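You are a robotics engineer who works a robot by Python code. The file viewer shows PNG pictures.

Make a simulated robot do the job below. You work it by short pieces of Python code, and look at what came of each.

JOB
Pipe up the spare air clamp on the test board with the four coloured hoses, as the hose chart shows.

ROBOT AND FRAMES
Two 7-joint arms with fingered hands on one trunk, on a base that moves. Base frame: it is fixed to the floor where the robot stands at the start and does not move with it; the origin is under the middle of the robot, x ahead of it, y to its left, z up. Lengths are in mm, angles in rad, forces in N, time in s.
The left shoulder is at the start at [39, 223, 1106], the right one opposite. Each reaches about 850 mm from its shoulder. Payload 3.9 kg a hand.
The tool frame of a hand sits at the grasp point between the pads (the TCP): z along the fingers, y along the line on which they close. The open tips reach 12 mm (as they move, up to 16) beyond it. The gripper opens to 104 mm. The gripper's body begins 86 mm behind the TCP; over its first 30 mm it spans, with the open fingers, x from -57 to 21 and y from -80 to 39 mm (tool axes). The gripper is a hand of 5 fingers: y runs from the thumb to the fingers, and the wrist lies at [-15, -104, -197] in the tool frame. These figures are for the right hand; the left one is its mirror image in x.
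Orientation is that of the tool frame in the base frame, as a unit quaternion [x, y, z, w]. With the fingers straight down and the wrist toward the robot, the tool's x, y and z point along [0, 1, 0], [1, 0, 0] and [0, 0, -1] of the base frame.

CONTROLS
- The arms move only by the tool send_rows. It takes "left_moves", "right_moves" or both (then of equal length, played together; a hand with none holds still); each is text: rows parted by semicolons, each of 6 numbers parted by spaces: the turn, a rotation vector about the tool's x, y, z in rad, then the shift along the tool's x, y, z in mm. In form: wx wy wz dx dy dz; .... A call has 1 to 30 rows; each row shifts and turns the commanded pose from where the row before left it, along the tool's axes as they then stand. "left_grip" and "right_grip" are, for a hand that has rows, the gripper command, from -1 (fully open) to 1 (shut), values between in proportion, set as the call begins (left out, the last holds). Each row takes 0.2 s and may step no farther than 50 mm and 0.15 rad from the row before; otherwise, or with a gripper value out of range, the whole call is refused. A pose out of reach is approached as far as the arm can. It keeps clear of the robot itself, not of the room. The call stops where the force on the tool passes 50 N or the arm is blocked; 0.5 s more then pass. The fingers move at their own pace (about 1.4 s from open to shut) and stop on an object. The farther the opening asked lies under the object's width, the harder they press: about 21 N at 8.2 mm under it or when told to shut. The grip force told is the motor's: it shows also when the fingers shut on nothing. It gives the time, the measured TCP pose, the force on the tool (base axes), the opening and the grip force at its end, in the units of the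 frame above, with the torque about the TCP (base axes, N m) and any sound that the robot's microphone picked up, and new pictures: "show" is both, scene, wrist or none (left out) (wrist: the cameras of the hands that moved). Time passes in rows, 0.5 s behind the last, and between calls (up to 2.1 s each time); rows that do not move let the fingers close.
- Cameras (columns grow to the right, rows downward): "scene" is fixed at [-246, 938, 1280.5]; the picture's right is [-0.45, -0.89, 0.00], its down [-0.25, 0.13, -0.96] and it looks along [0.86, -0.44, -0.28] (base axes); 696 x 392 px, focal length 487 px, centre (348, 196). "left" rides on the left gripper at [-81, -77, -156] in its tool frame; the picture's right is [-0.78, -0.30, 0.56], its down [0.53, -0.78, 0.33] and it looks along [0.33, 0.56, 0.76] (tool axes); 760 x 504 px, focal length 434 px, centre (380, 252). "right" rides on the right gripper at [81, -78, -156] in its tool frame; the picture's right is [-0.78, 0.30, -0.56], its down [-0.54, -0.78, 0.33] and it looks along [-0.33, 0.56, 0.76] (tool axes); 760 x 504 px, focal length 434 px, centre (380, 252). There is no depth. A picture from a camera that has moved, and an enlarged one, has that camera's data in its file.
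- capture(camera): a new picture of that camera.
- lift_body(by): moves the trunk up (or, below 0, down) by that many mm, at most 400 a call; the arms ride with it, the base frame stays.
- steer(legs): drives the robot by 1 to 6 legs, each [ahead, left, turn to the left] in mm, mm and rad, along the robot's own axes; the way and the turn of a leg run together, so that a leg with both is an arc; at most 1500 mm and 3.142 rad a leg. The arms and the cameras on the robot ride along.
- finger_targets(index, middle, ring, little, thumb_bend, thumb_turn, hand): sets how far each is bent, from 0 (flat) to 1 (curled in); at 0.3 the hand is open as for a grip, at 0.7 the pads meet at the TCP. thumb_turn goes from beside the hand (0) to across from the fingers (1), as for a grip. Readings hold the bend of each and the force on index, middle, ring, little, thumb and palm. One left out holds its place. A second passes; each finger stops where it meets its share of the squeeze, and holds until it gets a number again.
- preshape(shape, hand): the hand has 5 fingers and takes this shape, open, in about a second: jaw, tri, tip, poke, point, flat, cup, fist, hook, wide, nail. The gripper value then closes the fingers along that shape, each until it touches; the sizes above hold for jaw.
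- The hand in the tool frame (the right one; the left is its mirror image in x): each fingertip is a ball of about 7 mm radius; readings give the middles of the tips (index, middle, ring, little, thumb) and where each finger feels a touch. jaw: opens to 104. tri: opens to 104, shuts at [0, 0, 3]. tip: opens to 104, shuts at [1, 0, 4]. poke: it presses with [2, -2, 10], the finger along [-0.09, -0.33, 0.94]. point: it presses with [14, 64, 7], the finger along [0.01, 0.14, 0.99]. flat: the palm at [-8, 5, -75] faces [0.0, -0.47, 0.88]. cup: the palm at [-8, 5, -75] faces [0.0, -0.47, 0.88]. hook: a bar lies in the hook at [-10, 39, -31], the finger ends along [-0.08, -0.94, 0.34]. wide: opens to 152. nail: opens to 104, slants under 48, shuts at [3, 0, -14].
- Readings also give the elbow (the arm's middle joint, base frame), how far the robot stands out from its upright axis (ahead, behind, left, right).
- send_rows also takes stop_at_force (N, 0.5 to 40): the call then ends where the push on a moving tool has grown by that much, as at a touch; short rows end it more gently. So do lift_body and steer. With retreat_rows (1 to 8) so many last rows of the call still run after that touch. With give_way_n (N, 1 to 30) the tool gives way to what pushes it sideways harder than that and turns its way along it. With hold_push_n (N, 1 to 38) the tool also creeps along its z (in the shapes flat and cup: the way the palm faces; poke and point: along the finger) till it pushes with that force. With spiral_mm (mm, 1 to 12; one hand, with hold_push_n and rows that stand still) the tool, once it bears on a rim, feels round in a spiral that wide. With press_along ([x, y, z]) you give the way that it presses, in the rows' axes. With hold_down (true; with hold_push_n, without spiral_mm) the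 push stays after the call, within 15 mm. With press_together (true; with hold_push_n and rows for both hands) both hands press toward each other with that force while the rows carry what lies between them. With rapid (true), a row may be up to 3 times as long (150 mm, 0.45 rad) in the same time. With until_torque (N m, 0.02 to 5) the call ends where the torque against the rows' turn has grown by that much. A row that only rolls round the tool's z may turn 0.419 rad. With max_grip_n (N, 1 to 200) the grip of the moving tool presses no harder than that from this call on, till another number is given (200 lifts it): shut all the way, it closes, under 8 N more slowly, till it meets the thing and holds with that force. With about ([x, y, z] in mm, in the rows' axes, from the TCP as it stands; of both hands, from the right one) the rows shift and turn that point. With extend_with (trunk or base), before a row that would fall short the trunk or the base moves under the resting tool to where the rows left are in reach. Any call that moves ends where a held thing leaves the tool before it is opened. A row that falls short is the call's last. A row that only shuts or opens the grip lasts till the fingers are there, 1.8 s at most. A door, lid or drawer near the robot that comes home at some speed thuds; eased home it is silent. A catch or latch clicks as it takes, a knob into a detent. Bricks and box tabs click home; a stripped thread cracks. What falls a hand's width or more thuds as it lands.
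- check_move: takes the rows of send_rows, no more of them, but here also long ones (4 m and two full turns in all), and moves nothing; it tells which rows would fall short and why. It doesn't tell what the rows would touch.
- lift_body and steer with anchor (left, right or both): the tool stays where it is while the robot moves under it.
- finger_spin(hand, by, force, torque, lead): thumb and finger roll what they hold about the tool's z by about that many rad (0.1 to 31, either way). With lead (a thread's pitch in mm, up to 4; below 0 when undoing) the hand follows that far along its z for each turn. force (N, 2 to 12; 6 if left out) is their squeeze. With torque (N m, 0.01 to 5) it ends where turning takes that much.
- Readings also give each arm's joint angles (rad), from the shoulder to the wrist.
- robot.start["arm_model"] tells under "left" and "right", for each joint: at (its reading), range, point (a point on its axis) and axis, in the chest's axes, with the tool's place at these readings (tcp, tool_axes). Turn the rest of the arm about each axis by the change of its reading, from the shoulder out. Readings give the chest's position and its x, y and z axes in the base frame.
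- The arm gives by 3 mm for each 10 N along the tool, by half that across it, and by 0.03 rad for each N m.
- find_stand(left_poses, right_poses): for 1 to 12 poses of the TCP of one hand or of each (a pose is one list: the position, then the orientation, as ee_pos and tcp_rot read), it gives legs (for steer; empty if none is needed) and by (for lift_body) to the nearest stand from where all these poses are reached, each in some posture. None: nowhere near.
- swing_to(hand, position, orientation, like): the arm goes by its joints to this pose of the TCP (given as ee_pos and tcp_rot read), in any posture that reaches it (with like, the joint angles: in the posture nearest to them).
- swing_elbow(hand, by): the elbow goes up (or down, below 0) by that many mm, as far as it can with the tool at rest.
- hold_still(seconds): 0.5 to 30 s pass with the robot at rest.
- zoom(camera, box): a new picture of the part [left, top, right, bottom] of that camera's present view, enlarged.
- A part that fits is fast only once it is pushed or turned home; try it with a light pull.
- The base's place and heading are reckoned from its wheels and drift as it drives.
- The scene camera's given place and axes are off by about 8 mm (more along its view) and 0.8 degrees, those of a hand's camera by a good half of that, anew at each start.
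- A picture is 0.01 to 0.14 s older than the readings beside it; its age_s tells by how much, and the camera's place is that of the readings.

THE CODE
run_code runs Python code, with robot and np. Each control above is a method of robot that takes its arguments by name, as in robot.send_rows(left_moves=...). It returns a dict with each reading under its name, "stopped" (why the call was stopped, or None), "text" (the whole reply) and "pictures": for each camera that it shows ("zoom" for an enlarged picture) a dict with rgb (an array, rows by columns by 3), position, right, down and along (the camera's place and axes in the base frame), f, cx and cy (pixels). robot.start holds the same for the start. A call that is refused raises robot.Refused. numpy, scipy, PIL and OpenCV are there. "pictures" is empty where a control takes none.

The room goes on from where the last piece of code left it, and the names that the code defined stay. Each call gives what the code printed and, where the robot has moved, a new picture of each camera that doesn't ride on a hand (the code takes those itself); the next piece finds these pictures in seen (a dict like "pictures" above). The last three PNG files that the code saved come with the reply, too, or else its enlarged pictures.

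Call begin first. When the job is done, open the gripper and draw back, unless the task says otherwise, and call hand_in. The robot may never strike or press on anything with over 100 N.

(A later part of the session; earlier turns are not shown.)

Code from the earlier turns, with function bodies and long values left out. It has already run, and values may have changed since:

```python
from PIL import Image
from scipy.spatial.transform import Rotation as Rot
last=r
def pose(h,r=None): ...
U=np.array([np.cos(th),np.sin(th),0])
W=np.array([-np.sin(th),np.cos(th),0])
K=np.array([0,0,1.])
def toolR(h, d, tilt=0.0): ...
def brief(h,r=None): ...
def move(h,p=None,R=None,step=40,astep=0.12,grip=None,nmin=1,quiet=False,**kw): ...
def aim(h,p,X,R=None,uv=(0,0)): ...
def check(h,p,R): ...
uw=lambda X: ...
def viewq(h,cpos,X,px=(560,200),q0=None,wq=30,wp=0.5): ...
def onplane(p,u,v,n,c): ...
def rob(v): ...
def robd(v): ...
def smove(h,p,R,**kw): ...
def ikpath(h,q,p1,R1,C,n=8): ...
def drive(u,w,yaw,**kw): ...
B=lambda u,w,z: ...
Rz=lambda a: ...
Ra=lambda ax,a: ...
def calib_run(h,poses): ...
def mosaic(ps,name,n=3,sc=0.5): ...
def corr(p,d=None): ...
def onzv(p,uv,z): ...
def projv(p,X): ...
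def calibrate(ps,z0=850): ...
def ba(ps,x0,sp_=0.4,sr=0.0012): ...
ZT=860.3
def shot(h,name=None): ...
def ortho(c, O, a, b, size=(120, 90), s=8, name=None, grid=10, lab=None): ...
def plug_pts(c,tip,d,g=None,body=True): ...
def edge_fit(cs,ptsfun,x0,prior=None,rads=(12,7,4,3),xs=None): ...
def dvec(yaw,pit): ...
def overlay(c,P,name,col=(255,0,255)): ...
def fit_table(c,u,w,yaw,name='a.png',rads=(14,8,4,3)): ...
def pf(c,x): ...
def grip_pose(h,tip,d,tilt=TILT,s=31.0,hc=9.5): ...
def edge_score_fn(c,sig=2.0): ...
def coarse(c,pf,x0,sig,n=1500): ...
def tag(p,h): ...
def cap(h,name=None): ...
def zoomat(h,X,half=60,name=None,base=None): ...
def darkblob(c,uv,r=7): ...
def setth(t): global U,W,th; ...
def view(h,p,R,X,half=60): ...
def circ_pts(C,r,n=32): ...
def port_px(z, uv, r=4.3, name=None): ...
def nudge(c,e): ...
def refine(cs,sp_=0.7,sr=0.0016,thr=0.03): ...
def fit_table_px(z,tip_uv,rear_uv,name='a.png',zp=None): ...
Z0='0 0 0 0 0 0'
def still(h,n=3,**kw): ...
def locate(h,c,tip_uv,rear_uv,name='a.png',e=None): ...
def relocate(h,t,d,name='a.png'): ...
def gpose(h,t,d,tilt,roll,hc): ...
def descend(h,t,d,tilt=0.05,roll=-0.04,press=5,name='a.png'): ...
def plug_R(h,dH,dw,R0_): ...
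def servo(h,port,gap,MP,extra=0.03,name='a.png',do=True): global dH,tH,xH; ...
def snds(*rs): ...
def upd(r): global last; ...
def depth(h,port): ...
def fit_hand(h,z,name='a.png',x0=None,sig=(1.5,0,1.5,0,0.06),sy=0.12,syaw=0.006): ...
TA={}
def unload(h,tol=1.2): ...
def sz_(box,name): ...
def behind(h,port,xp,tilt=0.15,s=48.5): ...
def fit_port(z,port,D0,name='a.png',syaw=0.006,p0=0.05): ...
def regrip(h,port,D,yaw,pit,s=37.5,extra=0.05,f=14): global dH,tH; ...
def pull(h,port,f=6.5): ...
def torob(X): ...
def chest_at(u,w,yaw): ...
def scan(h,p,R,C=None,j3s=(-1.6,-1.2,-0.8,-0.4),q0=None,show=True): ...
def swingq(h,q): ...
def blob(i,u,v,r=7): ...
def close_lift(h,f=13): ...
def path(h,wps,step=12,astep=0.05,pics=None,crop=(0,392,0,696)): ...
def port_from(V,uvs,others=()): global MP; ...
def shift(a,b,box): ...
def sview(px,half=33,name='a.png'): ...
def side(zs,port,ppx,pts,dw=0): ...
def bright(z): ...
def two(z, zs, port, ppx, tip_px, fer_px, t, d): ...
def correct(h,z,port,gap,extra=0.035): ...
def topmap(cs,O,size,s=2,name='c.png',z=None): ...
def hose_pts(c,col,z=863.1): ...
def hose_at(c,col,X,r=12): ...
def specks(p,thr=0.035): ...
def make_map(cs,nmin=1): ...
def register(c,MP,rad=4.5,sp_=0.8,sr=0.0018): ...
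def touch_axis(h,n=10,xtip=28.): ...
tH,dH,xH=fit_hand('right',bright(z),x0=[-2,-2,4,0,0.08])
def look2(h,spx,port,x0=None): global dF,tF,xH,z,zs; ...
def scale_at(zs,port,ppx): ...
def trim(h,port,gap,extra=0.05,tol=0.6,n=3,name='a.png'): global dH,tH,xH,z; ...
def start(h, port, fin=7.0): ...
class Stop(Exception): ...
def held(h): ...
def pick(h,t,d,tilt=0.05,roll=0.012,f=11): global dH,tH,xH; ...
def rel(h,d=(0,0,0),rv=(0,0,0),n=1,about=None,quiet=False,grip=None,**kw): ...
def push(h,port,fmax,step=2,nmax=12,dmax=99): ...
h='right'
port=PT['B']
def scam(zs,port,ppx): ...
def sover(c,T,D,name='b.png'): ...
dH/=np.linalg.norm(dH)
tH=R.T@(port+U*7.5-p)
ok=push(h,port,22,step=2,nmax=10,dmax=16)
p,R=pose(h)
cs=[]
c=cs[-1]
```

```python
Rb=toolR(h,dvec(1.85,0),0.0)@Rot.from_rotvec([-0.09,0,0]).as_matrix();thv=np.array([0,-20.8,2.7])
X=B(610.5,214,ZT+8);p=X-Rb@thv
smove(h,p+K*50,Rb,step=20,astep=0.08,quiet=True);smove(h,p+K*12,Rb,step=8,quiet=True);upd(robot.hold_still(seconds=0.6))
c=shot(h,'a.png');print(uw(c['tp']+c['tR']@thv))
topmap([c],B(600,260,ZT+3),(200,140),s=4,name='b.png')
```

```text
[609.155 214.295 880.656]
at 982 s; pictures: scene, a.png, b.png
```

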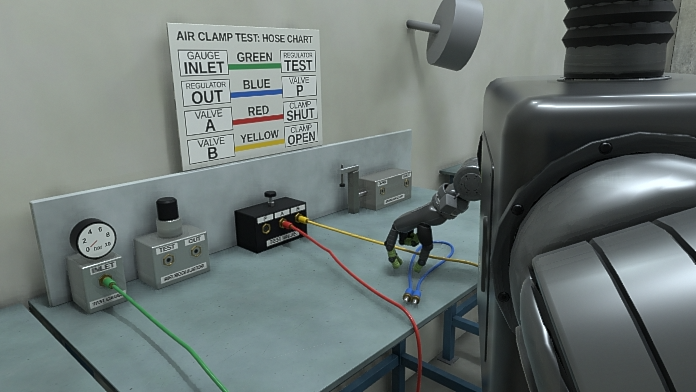

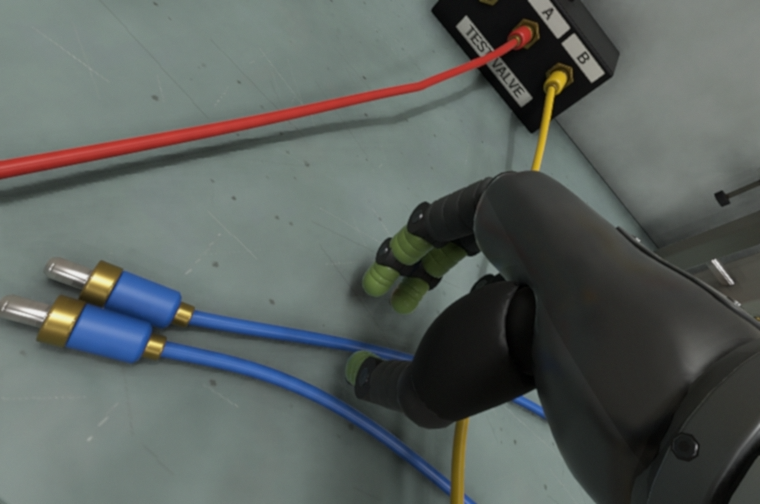

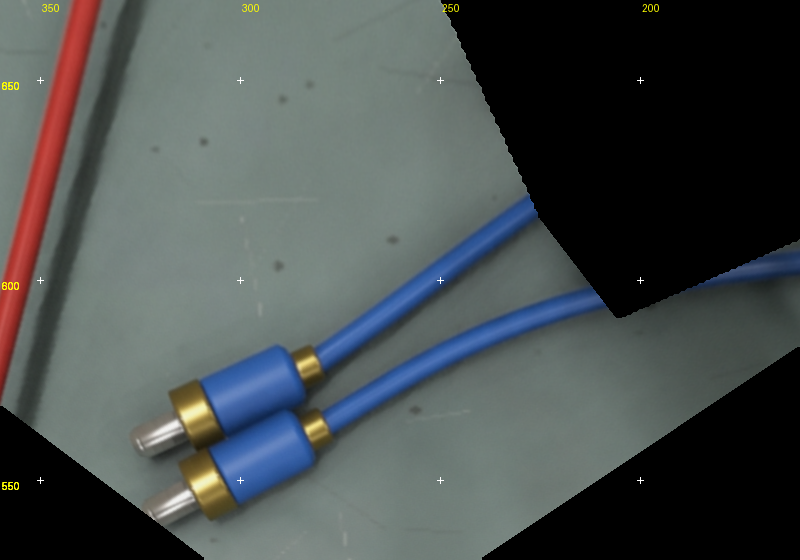

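```python
rel(h,U*1.5-K*9,n=4,quiet=True)
rel(h,-K*6,n=10,stop_at_force=2);still(h,2);print(last['right_fingertips'])
rel(h,K*0.8,n=1,quiet=True)
ims=[]
for dd in ((12,14),(8,16),(8,14)):
    rel(h,U*dd[0]+W*dd[1],n=5,stop_at_force=6);ims.append(shot(h)['rgb'])
Image.fromarray(np.vstack([np.hstack(ims[:2]),np.hstack([ims[2],ims[2]*0])])).save('a.png')
```

```text
NEW stopped in row 6 (right hand) the force on the tool changed by as much as was asked; the commanded pose now lies on the row's line, as far along as the tool got
right t 985.1 pos [630.4 219.2 875.2] F [ 0.7 -0.4 -0.5] w 27.2 ff [0.0, 0.1, 0.0, 0.0, 0.0] stopped in row 6 (right hand): the force on the tool changed by as much as was asked; the commanded pose now lies on the row's line, as far along as the tool got
right t 985.5 pos [630.4 219.2 875.2] Fm [ 0.1 -0.2  0.1] w 27.2 ff [0.0, 0.1, 0.0, 0.1, 0.0] None 
[[8.1, 19.9, 3.6], [-9.1, 20.3, 3.6], [-24.9, -6.8, -56.2], [-36.3, -7.9, -61.8], [0.5, -21.4, 2.9]]
right t 987.2 pos [643.1 234.2 875.3] F [-0.2  0.2  0.6] w 27.2 ff [0.1, 0.0, 0.0, 0.1, 0.0] 
right t 989.0 pos [649.8 249.2 875. ] F [ 0.3  0.8 -0.1] w 27.1 ff [0.0, 0.0, 0.1, 0.1, 0.1] 
right t 990.7 pos [658.2 262.4 875.4] F [-1.3  0.3  0.2] w 27.1 ff [0.1, 0.0, 0.0, 0.1, 0.1]
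at 991 s; pictures: scene, a.png
```

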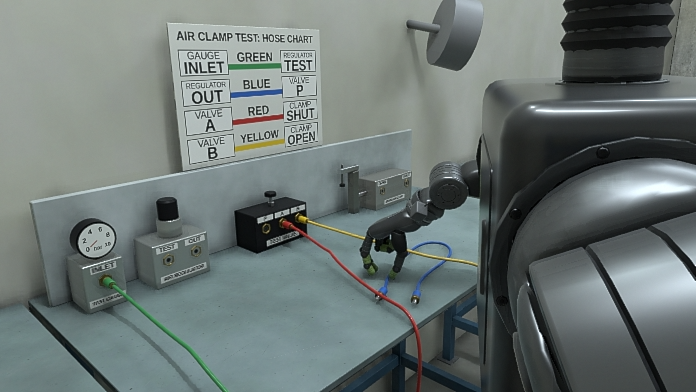

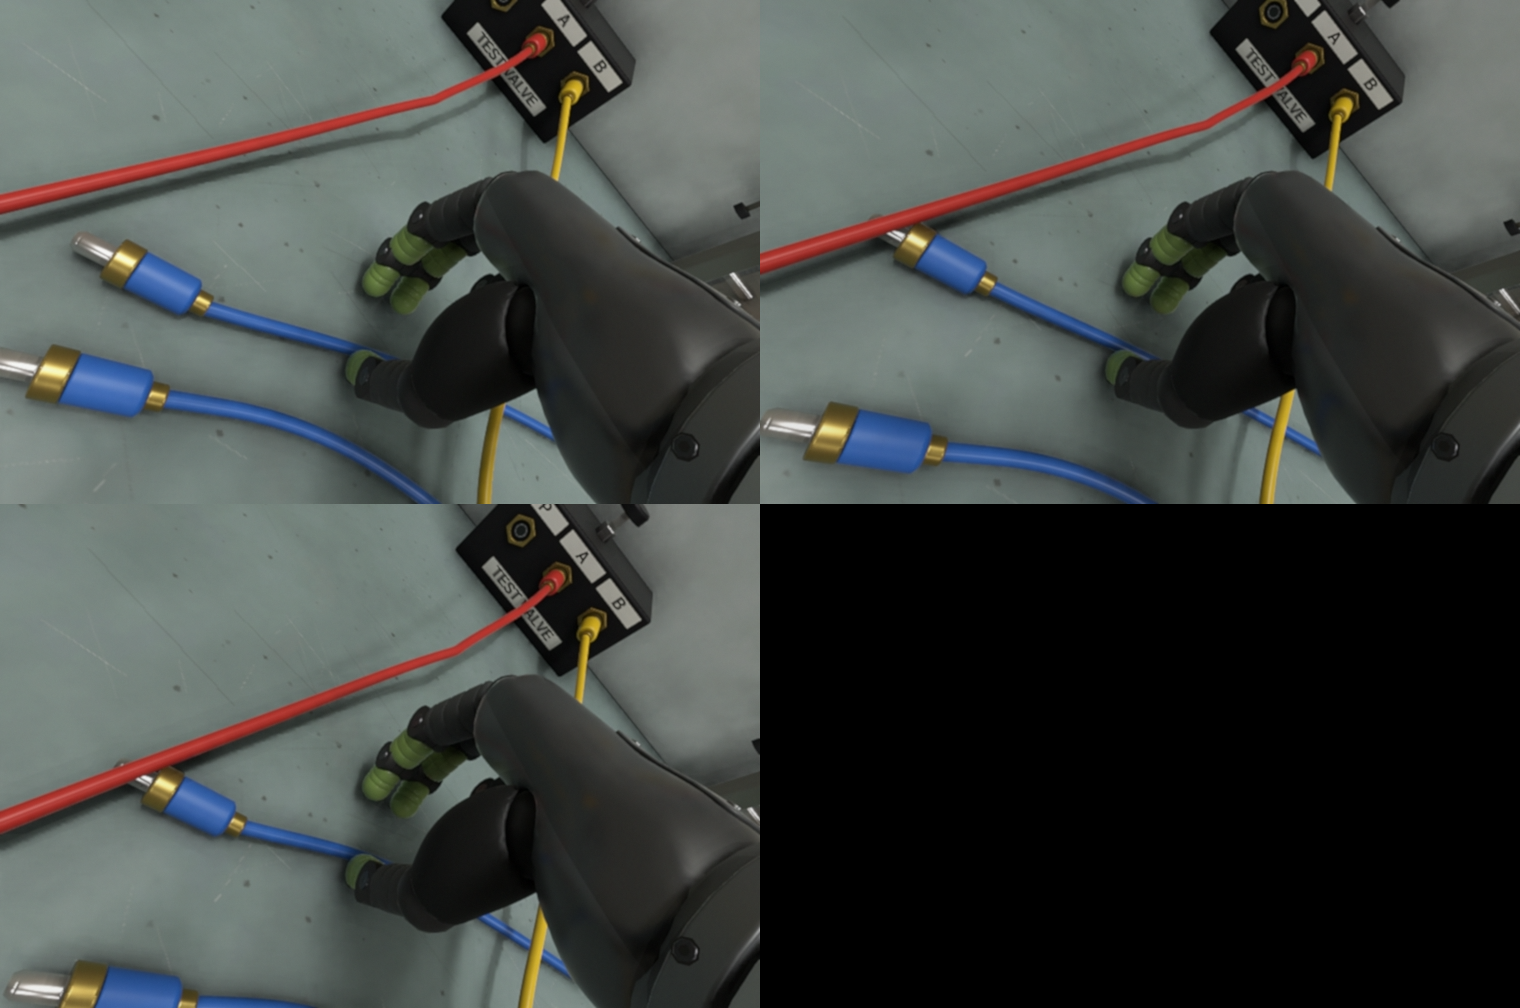

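```python
rel(h,-U*6-W*2,n=3,quiet=True);rel(h,K*45,n=5,quiet=True);upd(robot.hold_still(seconds=0.6))
c=shot(h,'a.png');topmap([c],B(600,290,ZT+5),(200,140),s=4,name='b.png')
```

```text
at 994 s; pictures: scene, a.png, b.png
```

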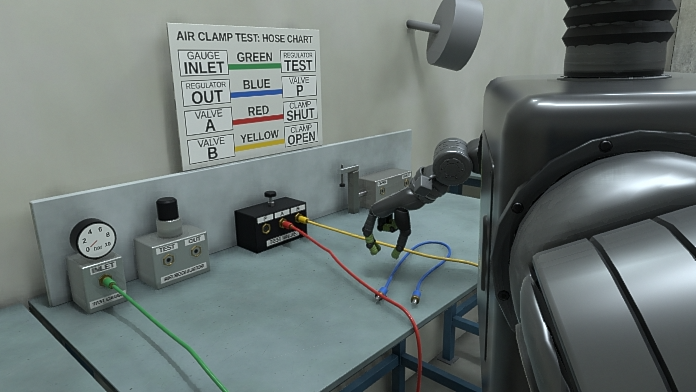

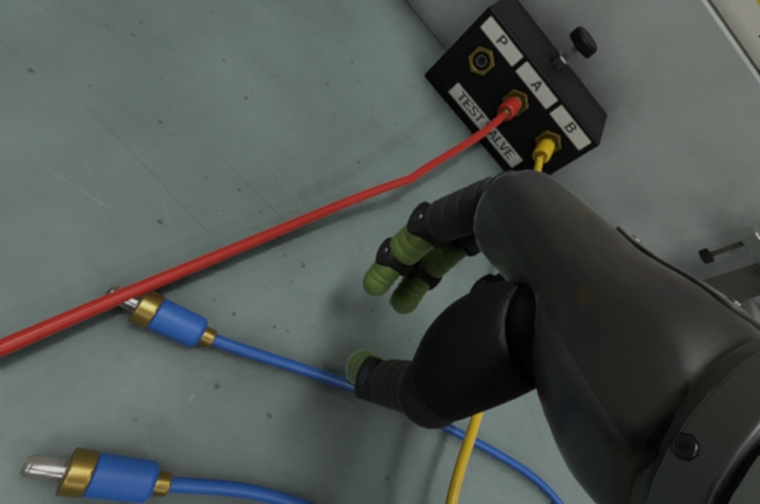

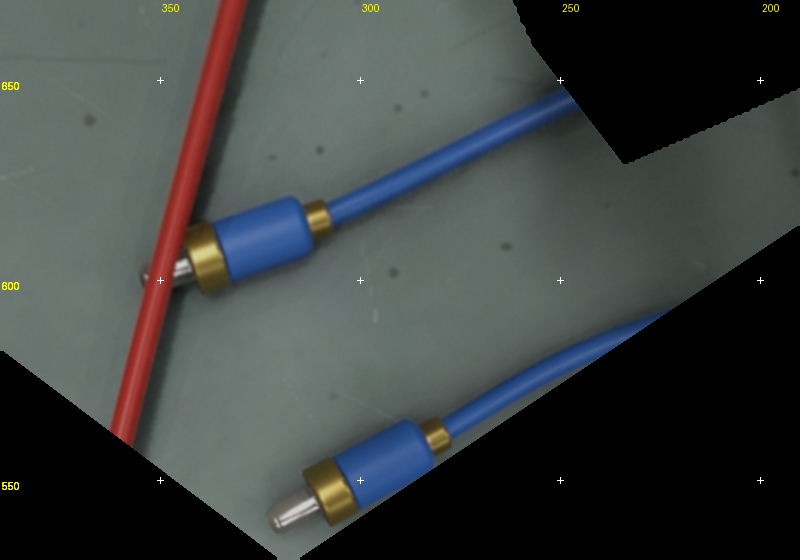

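```python
t,d=locate(h,c,(108,290),(203,335),name='a.png')
pg,Rg=gpose(h,t,d,0.05,0.012,8.5)
smove(h,pg+K*40-d*26,Rg,step=12,astep=0.05,quiet=True);move(h,pg+K*4-d*26,Rg,step=5,quiet=True);upd(robot.hold_still(seconds=0.7))
t,d,z=relocate(h,t,d,'b.png');c=shot(h,'c.png')
```

```text
plug [598.887 353.892   1.903   0.06   -0.002] score 0.68 med 0.4
plug [599.054 353.078   1.9     0.036  -0.004] score 0.69 med 0.26
at 998 s; pictures: scene, a.png, b.png, c.png
```

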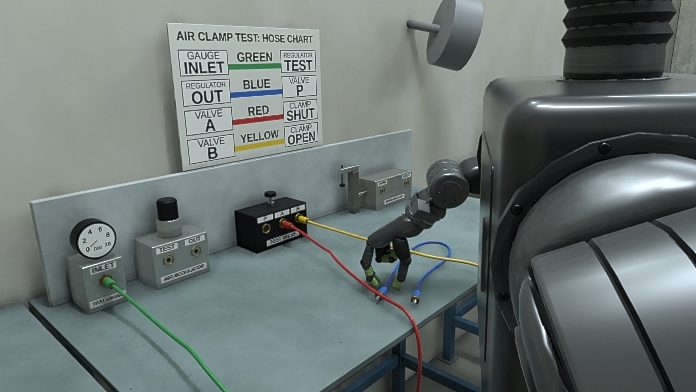

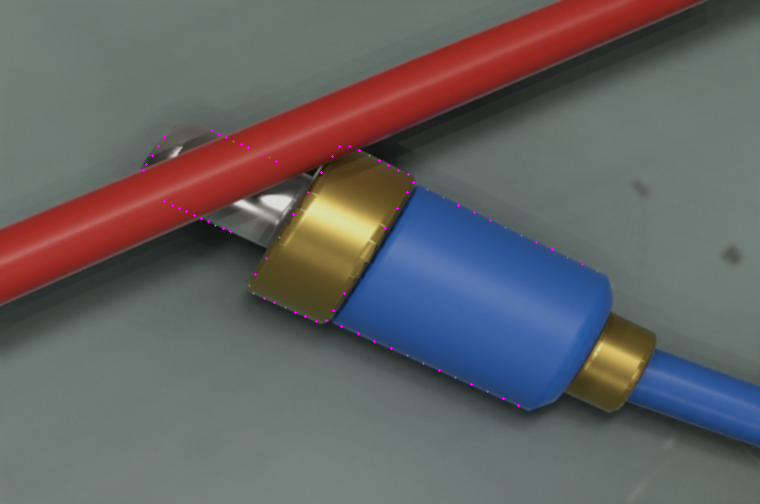

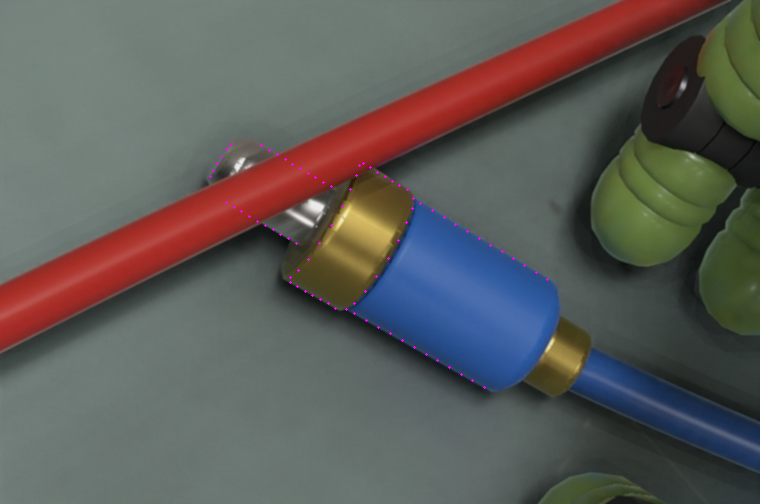

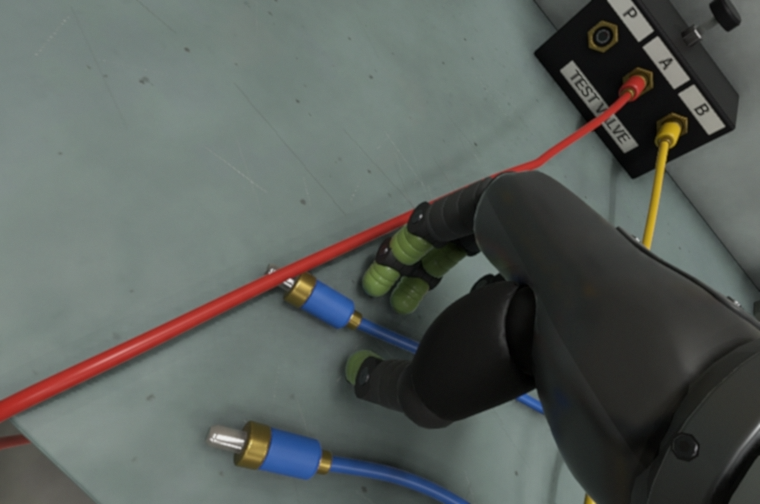

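```python
pg,Rg=gpose(h,t,d,0.05,0.012,8.5);dl=pg-z['tp']+K*3.0
rel(h,dl,Rot.from_matrix(Rg@z['tR'].T).as_rotvec(),n=10,stop_at_force=5);upd(robot.hold_still(seconds=0.6))
t,d,z=relocate(h,t,d,'b.png');c=shot(h,'c.png');pg,Rg=gpose(h,t,d,0.05,0.012,8.5);print(uw(pg-z['tp']),last['right_finger forces'])
```

```text
right t 1000.8 pos [610.3 326.  874.9] F [ 0.3 -0.6  0.2] w 27.2 ff [0.0, 0.0, 0.0, 0.1, 0.0] 
plug [600.114 354.003   1.902   0.081   0.002] score 0.82 med 0.5
[-0.443 -0.111 -2.889] [0.0, 0.1, 0.1, 0.0, 0.1, 0.0]
at 1002 s; pictures: scene, b.png, c.png
```

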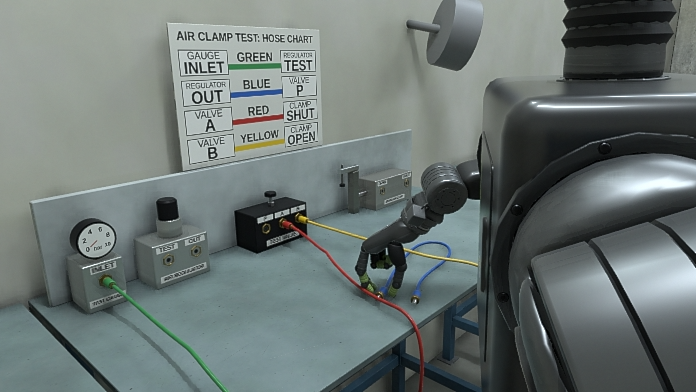

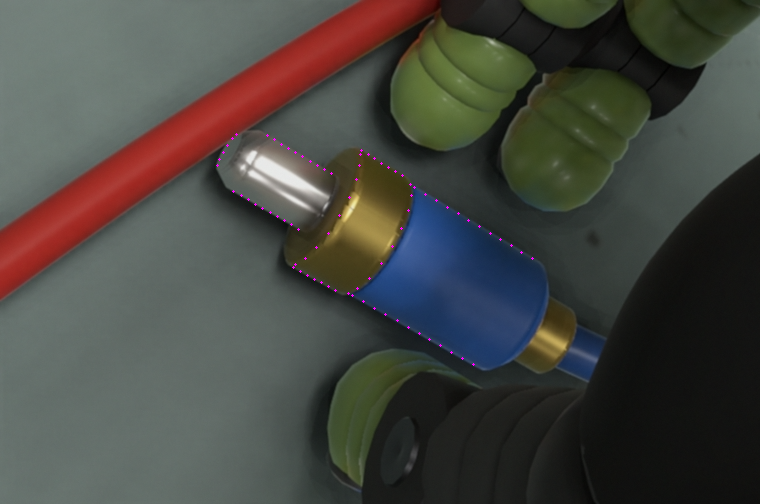

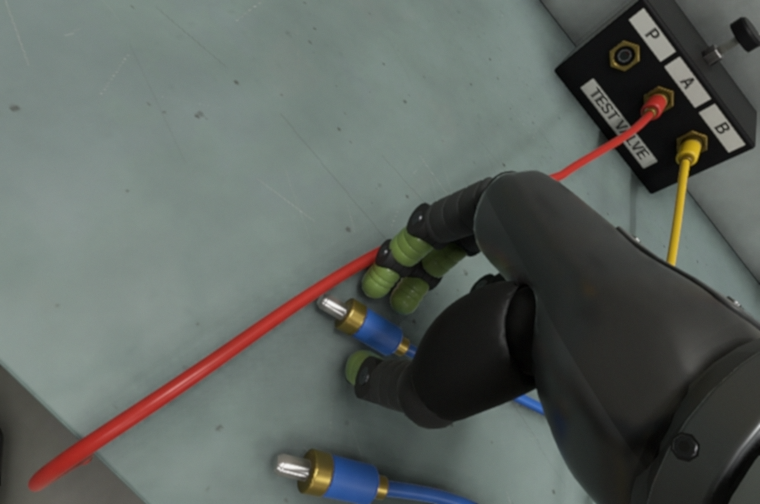

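```python
def finish_pick(h,d,f=11,back=0):
    global tH,dH,xH
    rel(h,-K*7,n=12,stop_at_force=4);still(h,3)
    for i in range(4):
        if last[h+'_mean force'][2]>5.5:break
        rel(h,-K*1.1,n=2,quiet=True);upd(robot.send_rows(**{h+'_moves':Z0+';'+Z0}));print('  press',last[h+'_mean force'][2],last[h+'_finger forces'])
    still(h,6,grip=1,max_grip_n=7);still(h,3,grip=1,max_grip_n=f)
    rel(h,K*5,n=3,quiet=True);rel(h,K*5-d*back,n=3,quiet=True);still(h,2);print(last[h+'_fingertips']);held(h)
    TA[h]=touch_axis(h,n=4,xtip=29.5)
    c=shot(h);z=zoomat(h,pose(h)[0]+d*12,65,None,c);sg=1 if h=='right' else -1
    tH,dH,xH=fit_hand(h,bright(z),x0=[-sg*1.5,-2,4,0,0.04],sy=0.25,syaw=0.012)
    return z
rel(h,-U*0.4,n=1,quiet=True)
z=finish_pick(h,d,back=14);c=shot(h,'b.png')
```

```text
NEW stopped in row 9 (right hand) the force on the tool changed by as much as was asked; the commanded pose now lies on the row's line, as far along as the tool got
right t 1004.6 pos [609.7 325.3 871.4] F [ 0.6 -1.1  2.5] w 24.2 ff [0.1, 2.8, 0.0, 0.1, 0.0] stopped in row 9 (right hand): the force on the tool changed by as much as was asked; the commanded pose now lies on the row's line, as far along as the tool got
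right t 1005.4 pos [608.8 326.6 872.1] Fm [ 0.1 -0.7  2.4] w 25.1 ff [0.0, 1.5, 0.0, 0.0, 0.0] [None, [-12.8, 18.2, 12.2], None, None, None] 
  press 2.69 [0.1, 2.9, 0.1, 0.0, 0.0, 0.0]
  press 5.69 [0.1, 5.5, 0.0, 0.0, 0.0, 0.1]
right t 1010.2 pos [610.2 327.4 872. ] Fm [ 1.4 -0.4  5.5] w 7.8 ff [8.4, 4.9, 0.0, 0.0, 8.2] [[7.8, 7.3, 8.3], [-10.5, 8.5, 6.7], None, None, [0.5, -9.2, 4.4]] 
right t 1010.9 pos [610.  327.8 871.7] Fm [ 1.3 -0.8  5.2] w 8.8 ff [6.9, 8.4, 0.0, 0.0, 12.8] [[9.5, 5.4, 4.7], [-11.0, 8.7, 6.8], None, None, [-0.1, -10.0, 4.6]] 
right t 1013.7 pos [614.4 313.6 879.6] Fm [ 0.   0.2 -0.2] w 8.7 ff [6.2, 5.3, 0.0, 0.1, 11.2] [[10.2, 3.6, 4.6], [-10.0, 7.1, 3.9], None, None, [-0.6, -9.2, 2.9]] 
[[9.0, 9.6, 3.9], [-8.3, 12.1, 3.8], [-24.9, -4.0, -65.9], [-35.7, -6.1, -71.4], [-0.9, -14.9, 2.9]]
touch [[9.9, 3.9, 5.0], [-10.2, 7.2, 3.8], [-0.4, -9.0, 3.1]] y -1.87 yaw -0.184 pen -0.26 z 4.0
in hand [-1.405 -2.398  3.316 -0.17   0.019] score 0.62 med 0.2 tip [29.142 -7.646  3.914]
at 1016 s; pictures: scene, a.png, b.png
```

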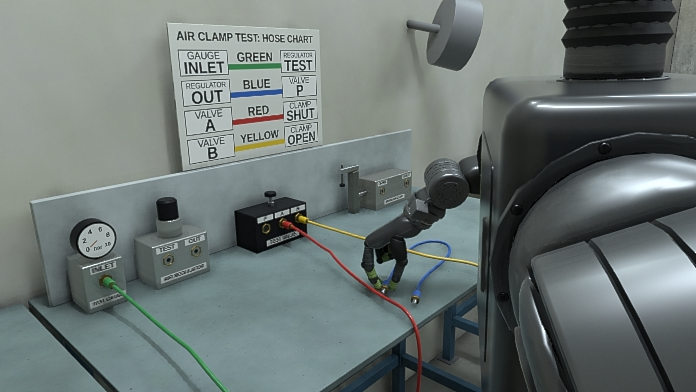

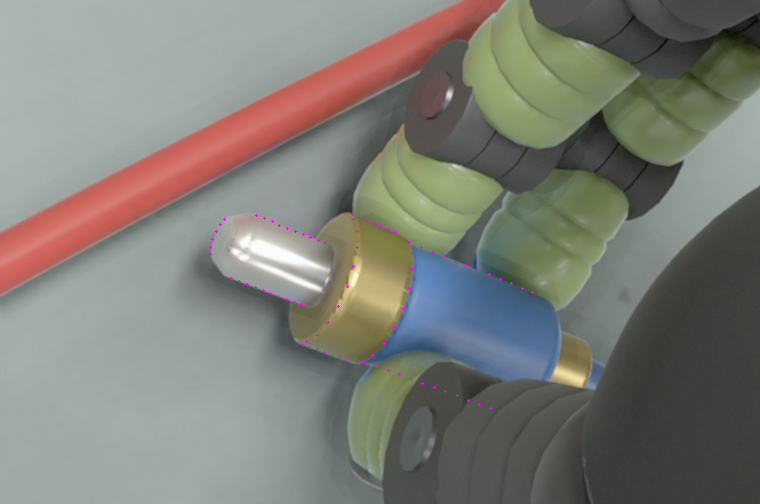

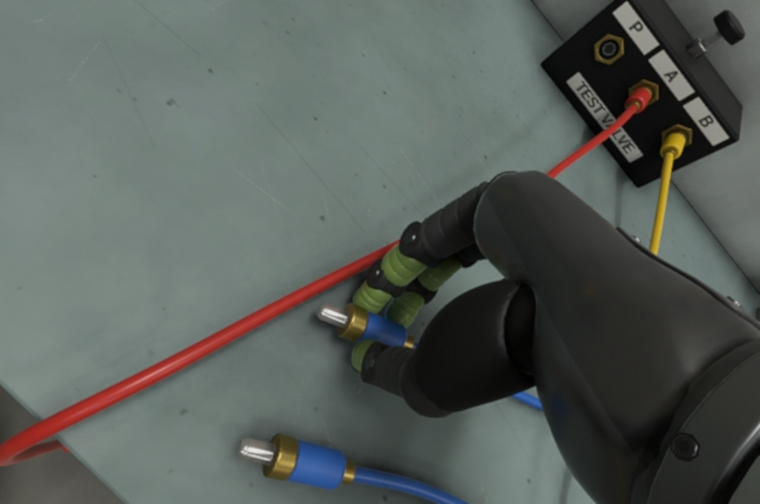

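```python
wps=[(630,305,935,1.85,0.1),(700,390,985,1.6,0.2),(770,450,1070,1.2,0.35),(810,470,1170,0.9,0.55)]
for w_ in wps: print(w_,check(h,B(*w_[:3]),toolR(h,dvec(w_[3],0),w_[4]))[:100].split('\n')[0])
path(h,wps,step=14,astep=0.06,crop=(0,392,150,600));print(last['right_touch'],last['right_fingertips'])
```

```text
(630, 305, 935, 1.85, 0.1) every row is in reach
(700, 390, 985, 1.6, 0.2) every row is in reach
(770, 450, 1070, 1.2, 0.35) every row is in reach
(810, 470, 1170, 0.9, 0.55) every row is in reach
right t 1023.9 pos [590.8, 727.4, 1171.0] F [0.5, -0.2, -0.3] w 8.7 g 11.1 ff [6.1, 5.2, 0.0, 0.0, 11.0, 0.0] q [2.009, 1.347, -1.562, 2.037, 1.056, -1.614, 1.96] stop: None
[[10.4, 5.4, 5.5], [-9.8, 6.6, 3.8], None, None, [0.6, -9.1, 3.2]] [[9.4, 8.2, 4.1], [-8.3, 12.1, 3.8], [-24.9, -4.0, -65.9], [-35.7, -6.1, -71.4], [-0.9, -14.9, 2.9]]
at 1024 s; pictures: scene, a.png
```

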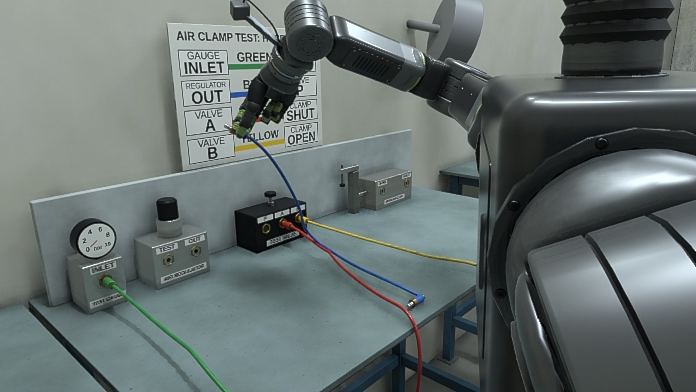

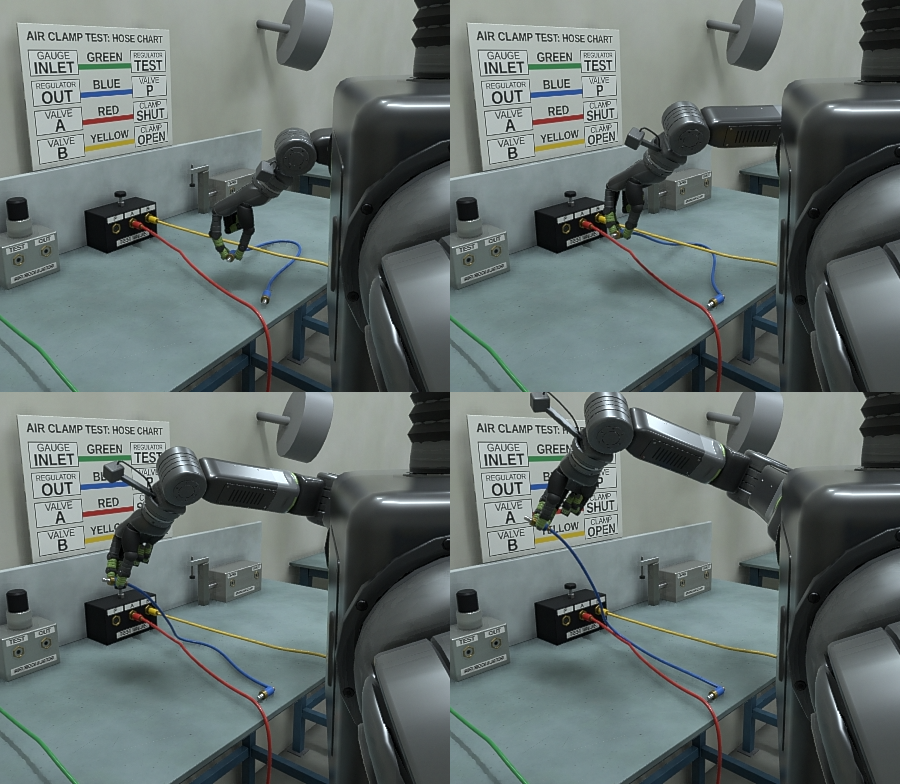

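```python
TA[h]=touch_axis(h,n=3,xtip=29.5)
c=shot(h,'b.png');z=zoomat(h,pose(h)[0]+pose(h)[1][:,0]*12,65,None,c)
tF,dF,xq=fit_hand(h,bright(z),x0=xH,sy=0.25,syaw=0.02)
zs=sview((238,131),name='c.png')
```

```text
touch [[9.9, 4.6, 4.7], [-10.3, 6.9, 3.5], [-0.2, -9.0, 3.6]] y -1.78 yaw -0.139 pen -0.15 z 3.9
in hand [-1.823 -2.174  3.762 -0.155  0.021] score 0.56 med 0.19 tip [28.801 -6.95   4.399]
at 1025 s; pictures: scene, b.png, a.png, c.png
```

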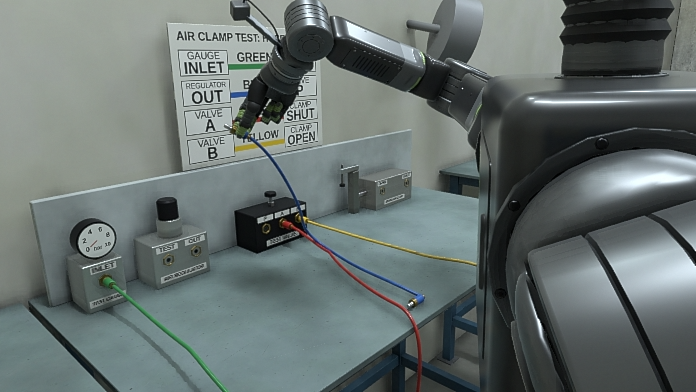

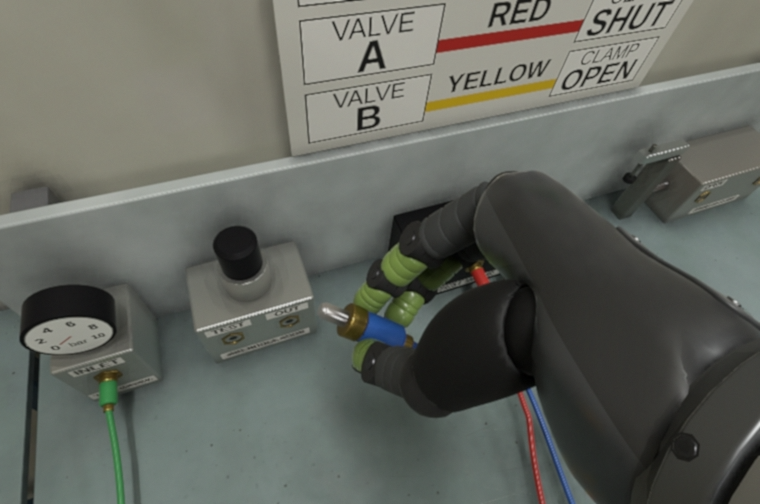

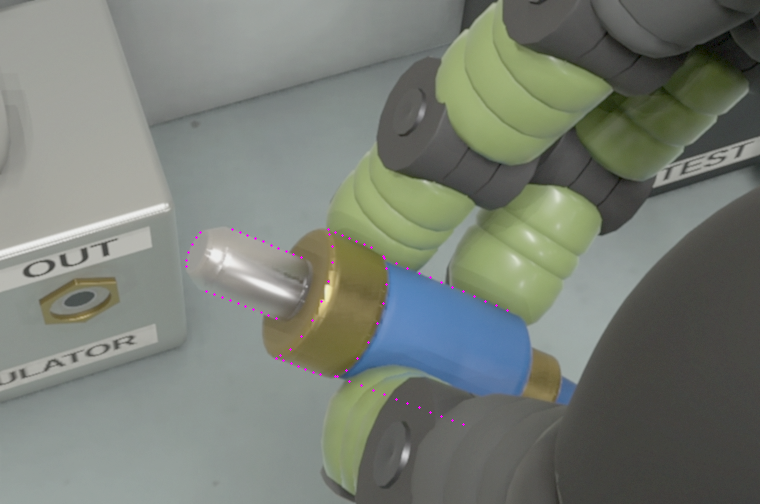

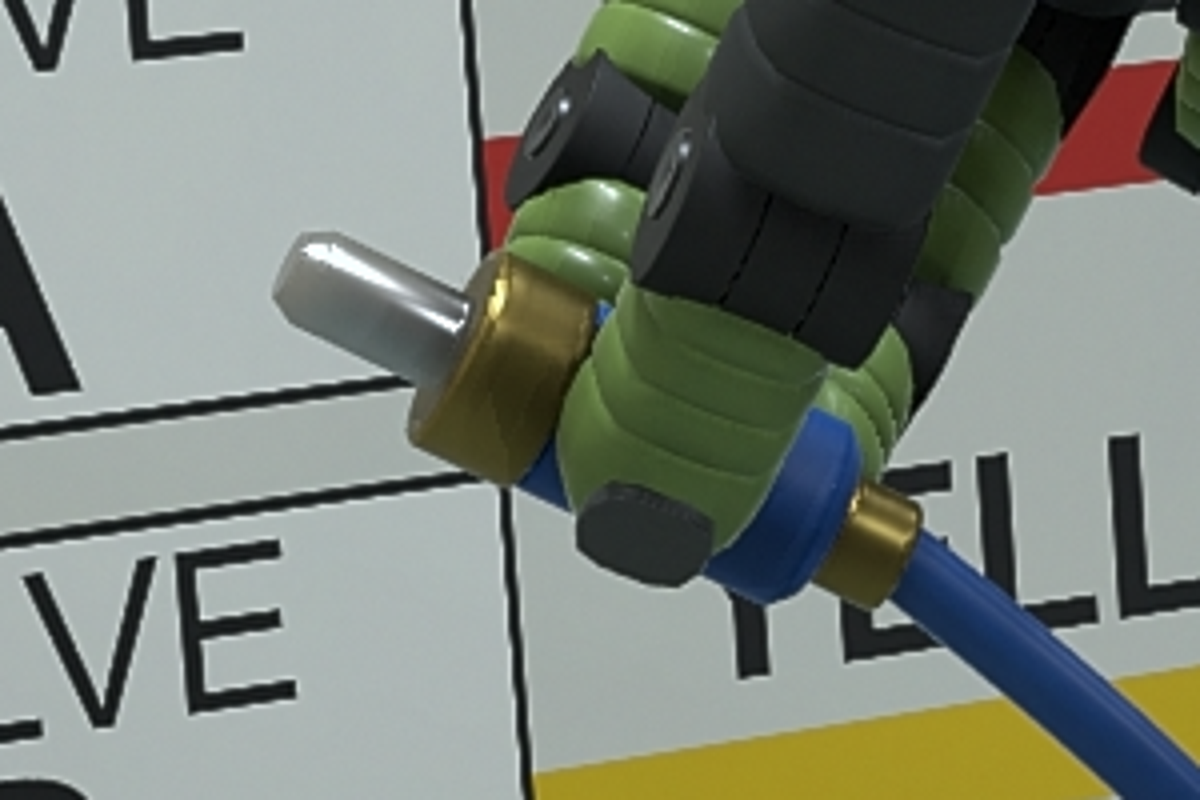

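```python
wps=[(770,370,1290,0.8,0.8),(740,310,1390,0.7,0.9),(720,300,1470,0.6,1.0)]
for w_ in wps: print(w_,check(h,B(*w_[:3]),toolR(h,dvec(w_[3],0),w_[4]))[:100].split('\n')[0])
path(h,wps,step=14,astep=0.06,crop=(0,392,150,600));print(last['right_touch'],last['right_fingertips'])
```

```text
(770, 370, 1290, 0.8, 0.8) every row is in reach
(740, 310, 1390, 0.7, 0.9) every row is in reach
(720, 300, 1470, 0.6, 1.0) every row is in reach
right t 1033.7 pos [564.9, 537.1, 1470.7] F [-1.0, 0.1, -0.7] w 7.5 g 10.9 ff [6.2, 5.1, 0.0, 0.0, 11.2, 0.0] q [2.817, 1.318, -1.503, 1.751, 1.086, -2.011, 1.761] stop: None
[[9.1, 4.8, 4.7], [-9.0, 6.4, 4.4], None, None, [0.5, -8.5, 3.5]] [[9.4, 8.2, 4.1], [-8.1, 12.0, 2.9], [-24.9, -4.0, -65.9], [-35.7, -6.1, -71.4], [0.2, -14.0, 3.2]]
at 1034 s; pictures: scene, a.png
```

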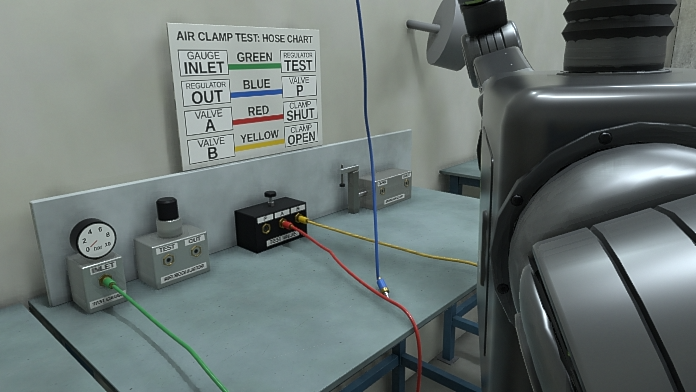

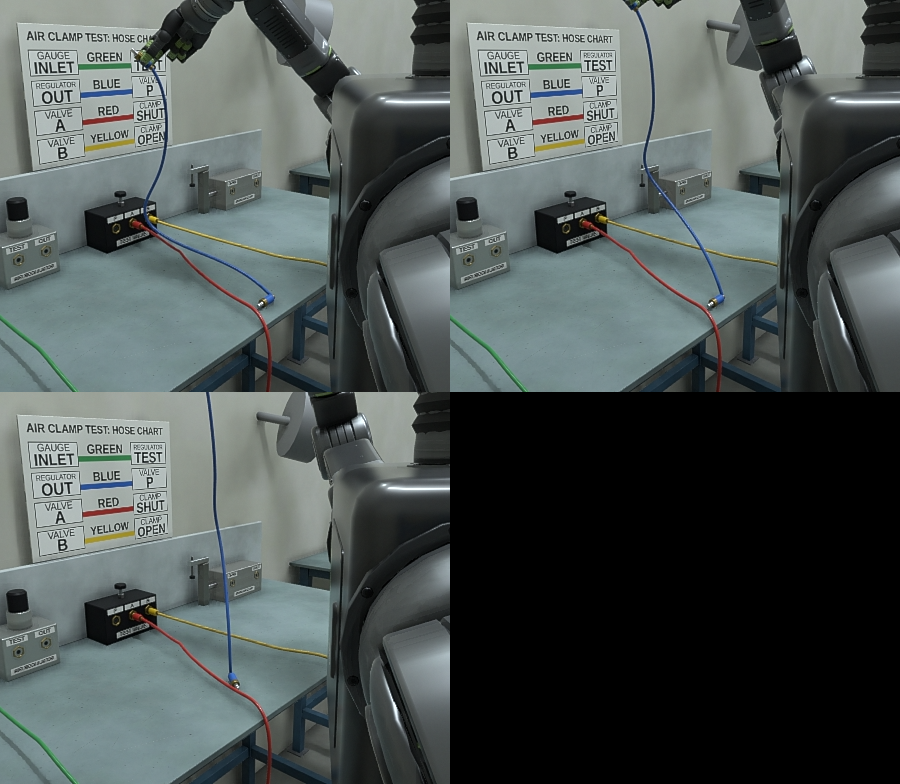

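```python
wps=[(710,310,1535,0.6,1.0),(700,440,1535,0.7,1.0),(690,570,1535,0.8,1.0)]
for w_ in wps: print(w_,check(h,B(*w_[:3]),toolR(h,dvec(w_[3],0),w_[4]))[:100].split('\n')[0])
path(h,wps,step=9,astep=0.06,crop=(0,392,50,500));print(last['right_touch'],last['right_fingertips'])
upd(robot.hold_still(seconds=1.5))
```

```text
(710, 310, 1535, 0.6, 1.0) every row is in reach
(700, 440, 1535, 0.7, 1.0) every row is in reach
(690, 570, 1535, 0.8, 1.0) every row is in reach
right t 1047.0 pos [442.6, 779.3, 1534.5] F [0.0, 0.9, -0.2] w 8.2 g 10.7 ff [5.5, 5.1, 0.0, 0.1, 10.0, 0.1] q [2.728, 0.712, -1.557, 1.518, 1.306, -1.904, 2.161] stop: None
[[10.4, 4.4, 4.6], [-9.1, 7.4, 3.6], None, None, [1.1, -8.7, 3.9]] [[8.7, 9.1, 4.2], [-9.1, 12.1, 3.8], [-24.9, -4.0, -65.9], [-35.7, -6.1, -71.4], [0.2, -14.0, 3.2]]
at 1049 s; pictures: scene, a.png
```

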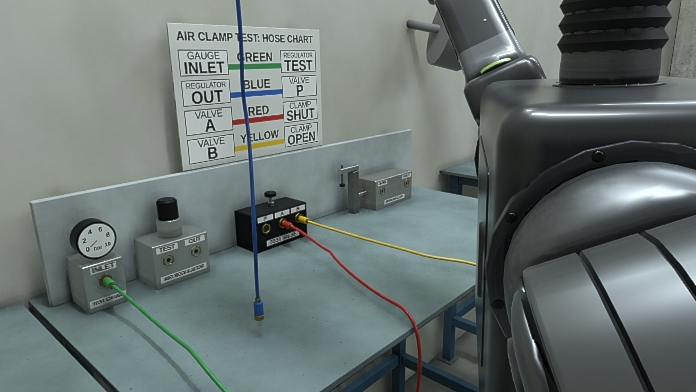

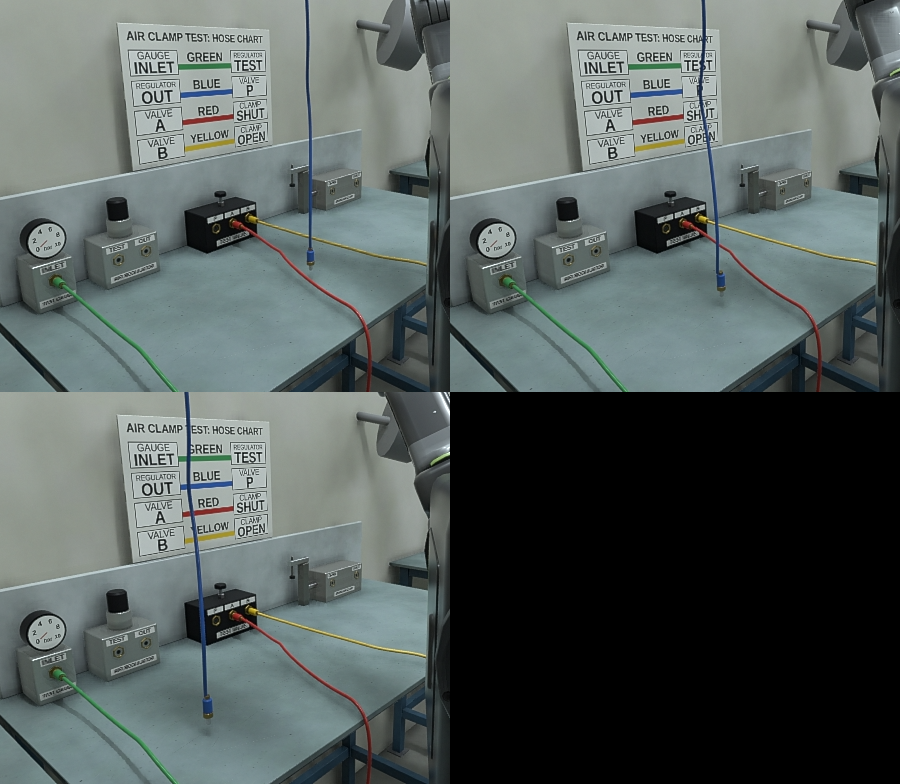

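```python
wps=[(670,640,1530,0.8,1.0),(670,620,1510,0.8,1.0),(665,545,1492,0.8,1.0),(665,470,1445,0.8,1.0)]
path(h,wps,step=7,astep=0.06,crop=(0,392,50,500));print(last['right_touch'],last['right_fingertips'])
```

```text
NEW heard thud
  NEW stopped in row 8 (right hand) the held thing left the tool; the commanded pose is now the measured one
right t 1056.3 pos [417.9, 780.2, 1500.3] F [-0.9, 0.4, 0.3] w 0.0 g 6.7 ff [0.0, 0.0, 0.1, 0.1, 0.1, 0.0] q [2.714, 0.75, -1.536, 1.689, 1.353, -1.944, 2.297] stop: stopped in row 8 (right hand): the held thing left the tool; the commanded pose is now the measured one
right t 1056.3 pos [417.9, 780.2, 1500.3] F [-0.9, 0.4, 0.3] w 0.0 g 6.7 ff [0.0, 0.0, 0.1, 0.1, 0.1, 0.0] q [2.714, 0.75, -1.536, 1.689, 1.353, -1.944, 2.297] stop: stopped in row 8 (right hand): the held thing left the tool; the commanded pose is now the measured one
Traceback (most recent call last):
  File "code165", line 2, in <module>
    path(h,wps,step=7,astep=0.06,crop=(0,392,50,500));print(last['right_touch'],last['right_fingertips'])
                                                            ~~~~^^^^^^^^^^^^^^^
KeyError: 'right_touch'
at 1056 s; pictures: scene, a.png
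```

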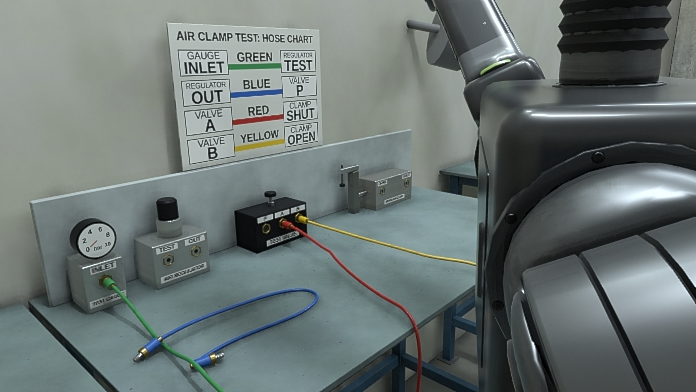

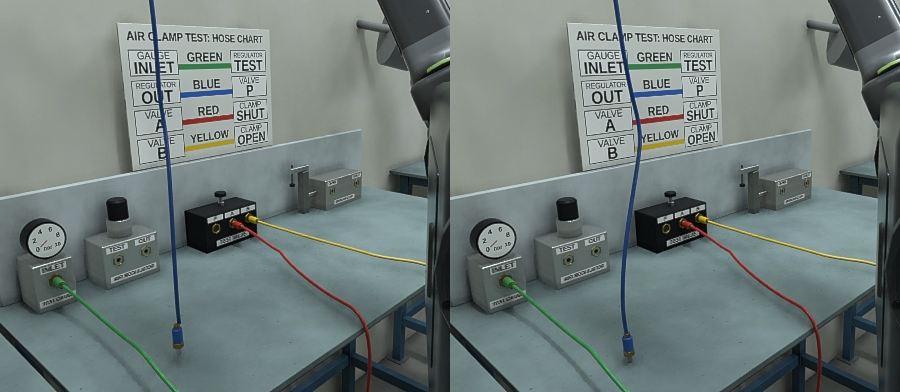

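```python
sz_((100,270,340,392),'c.png')
cs=[]
for u,w,z_,yaw,tl in ((720,540,1300,0.9,0.5),(740,560,1090,1.2,0.1),(690,640,1050,1.5,0.05)):
    if smove(h,B(u,w,z_),toolR(h,dvec(yaw,0),tl),step=25,astep=0.08,quiet=True,grip=0.5) is None: continue
    if z_<1200: upd(robot.hold_still(seconds=0.7));cs.append(shot(h,'a.png'))
brief(h)
topmap(cs,B(730,590,ZT+3),(480,440),s=2,name='b.png')
```

```text
right t 1068.4 pos [417.2, 843.6, 1049.2] F [0.8, -0.5, -0.3] w 25.9 g 0.1 ff [0.0, 0.1, 0.0, 0.0, 0.0, 0.1] q [2.107, 0.808, -1.963, 2.129, 1.225, -1.532, 1.911] stop: None
at 1069 s; pictures: scene, c.png, a.png, b.png
```

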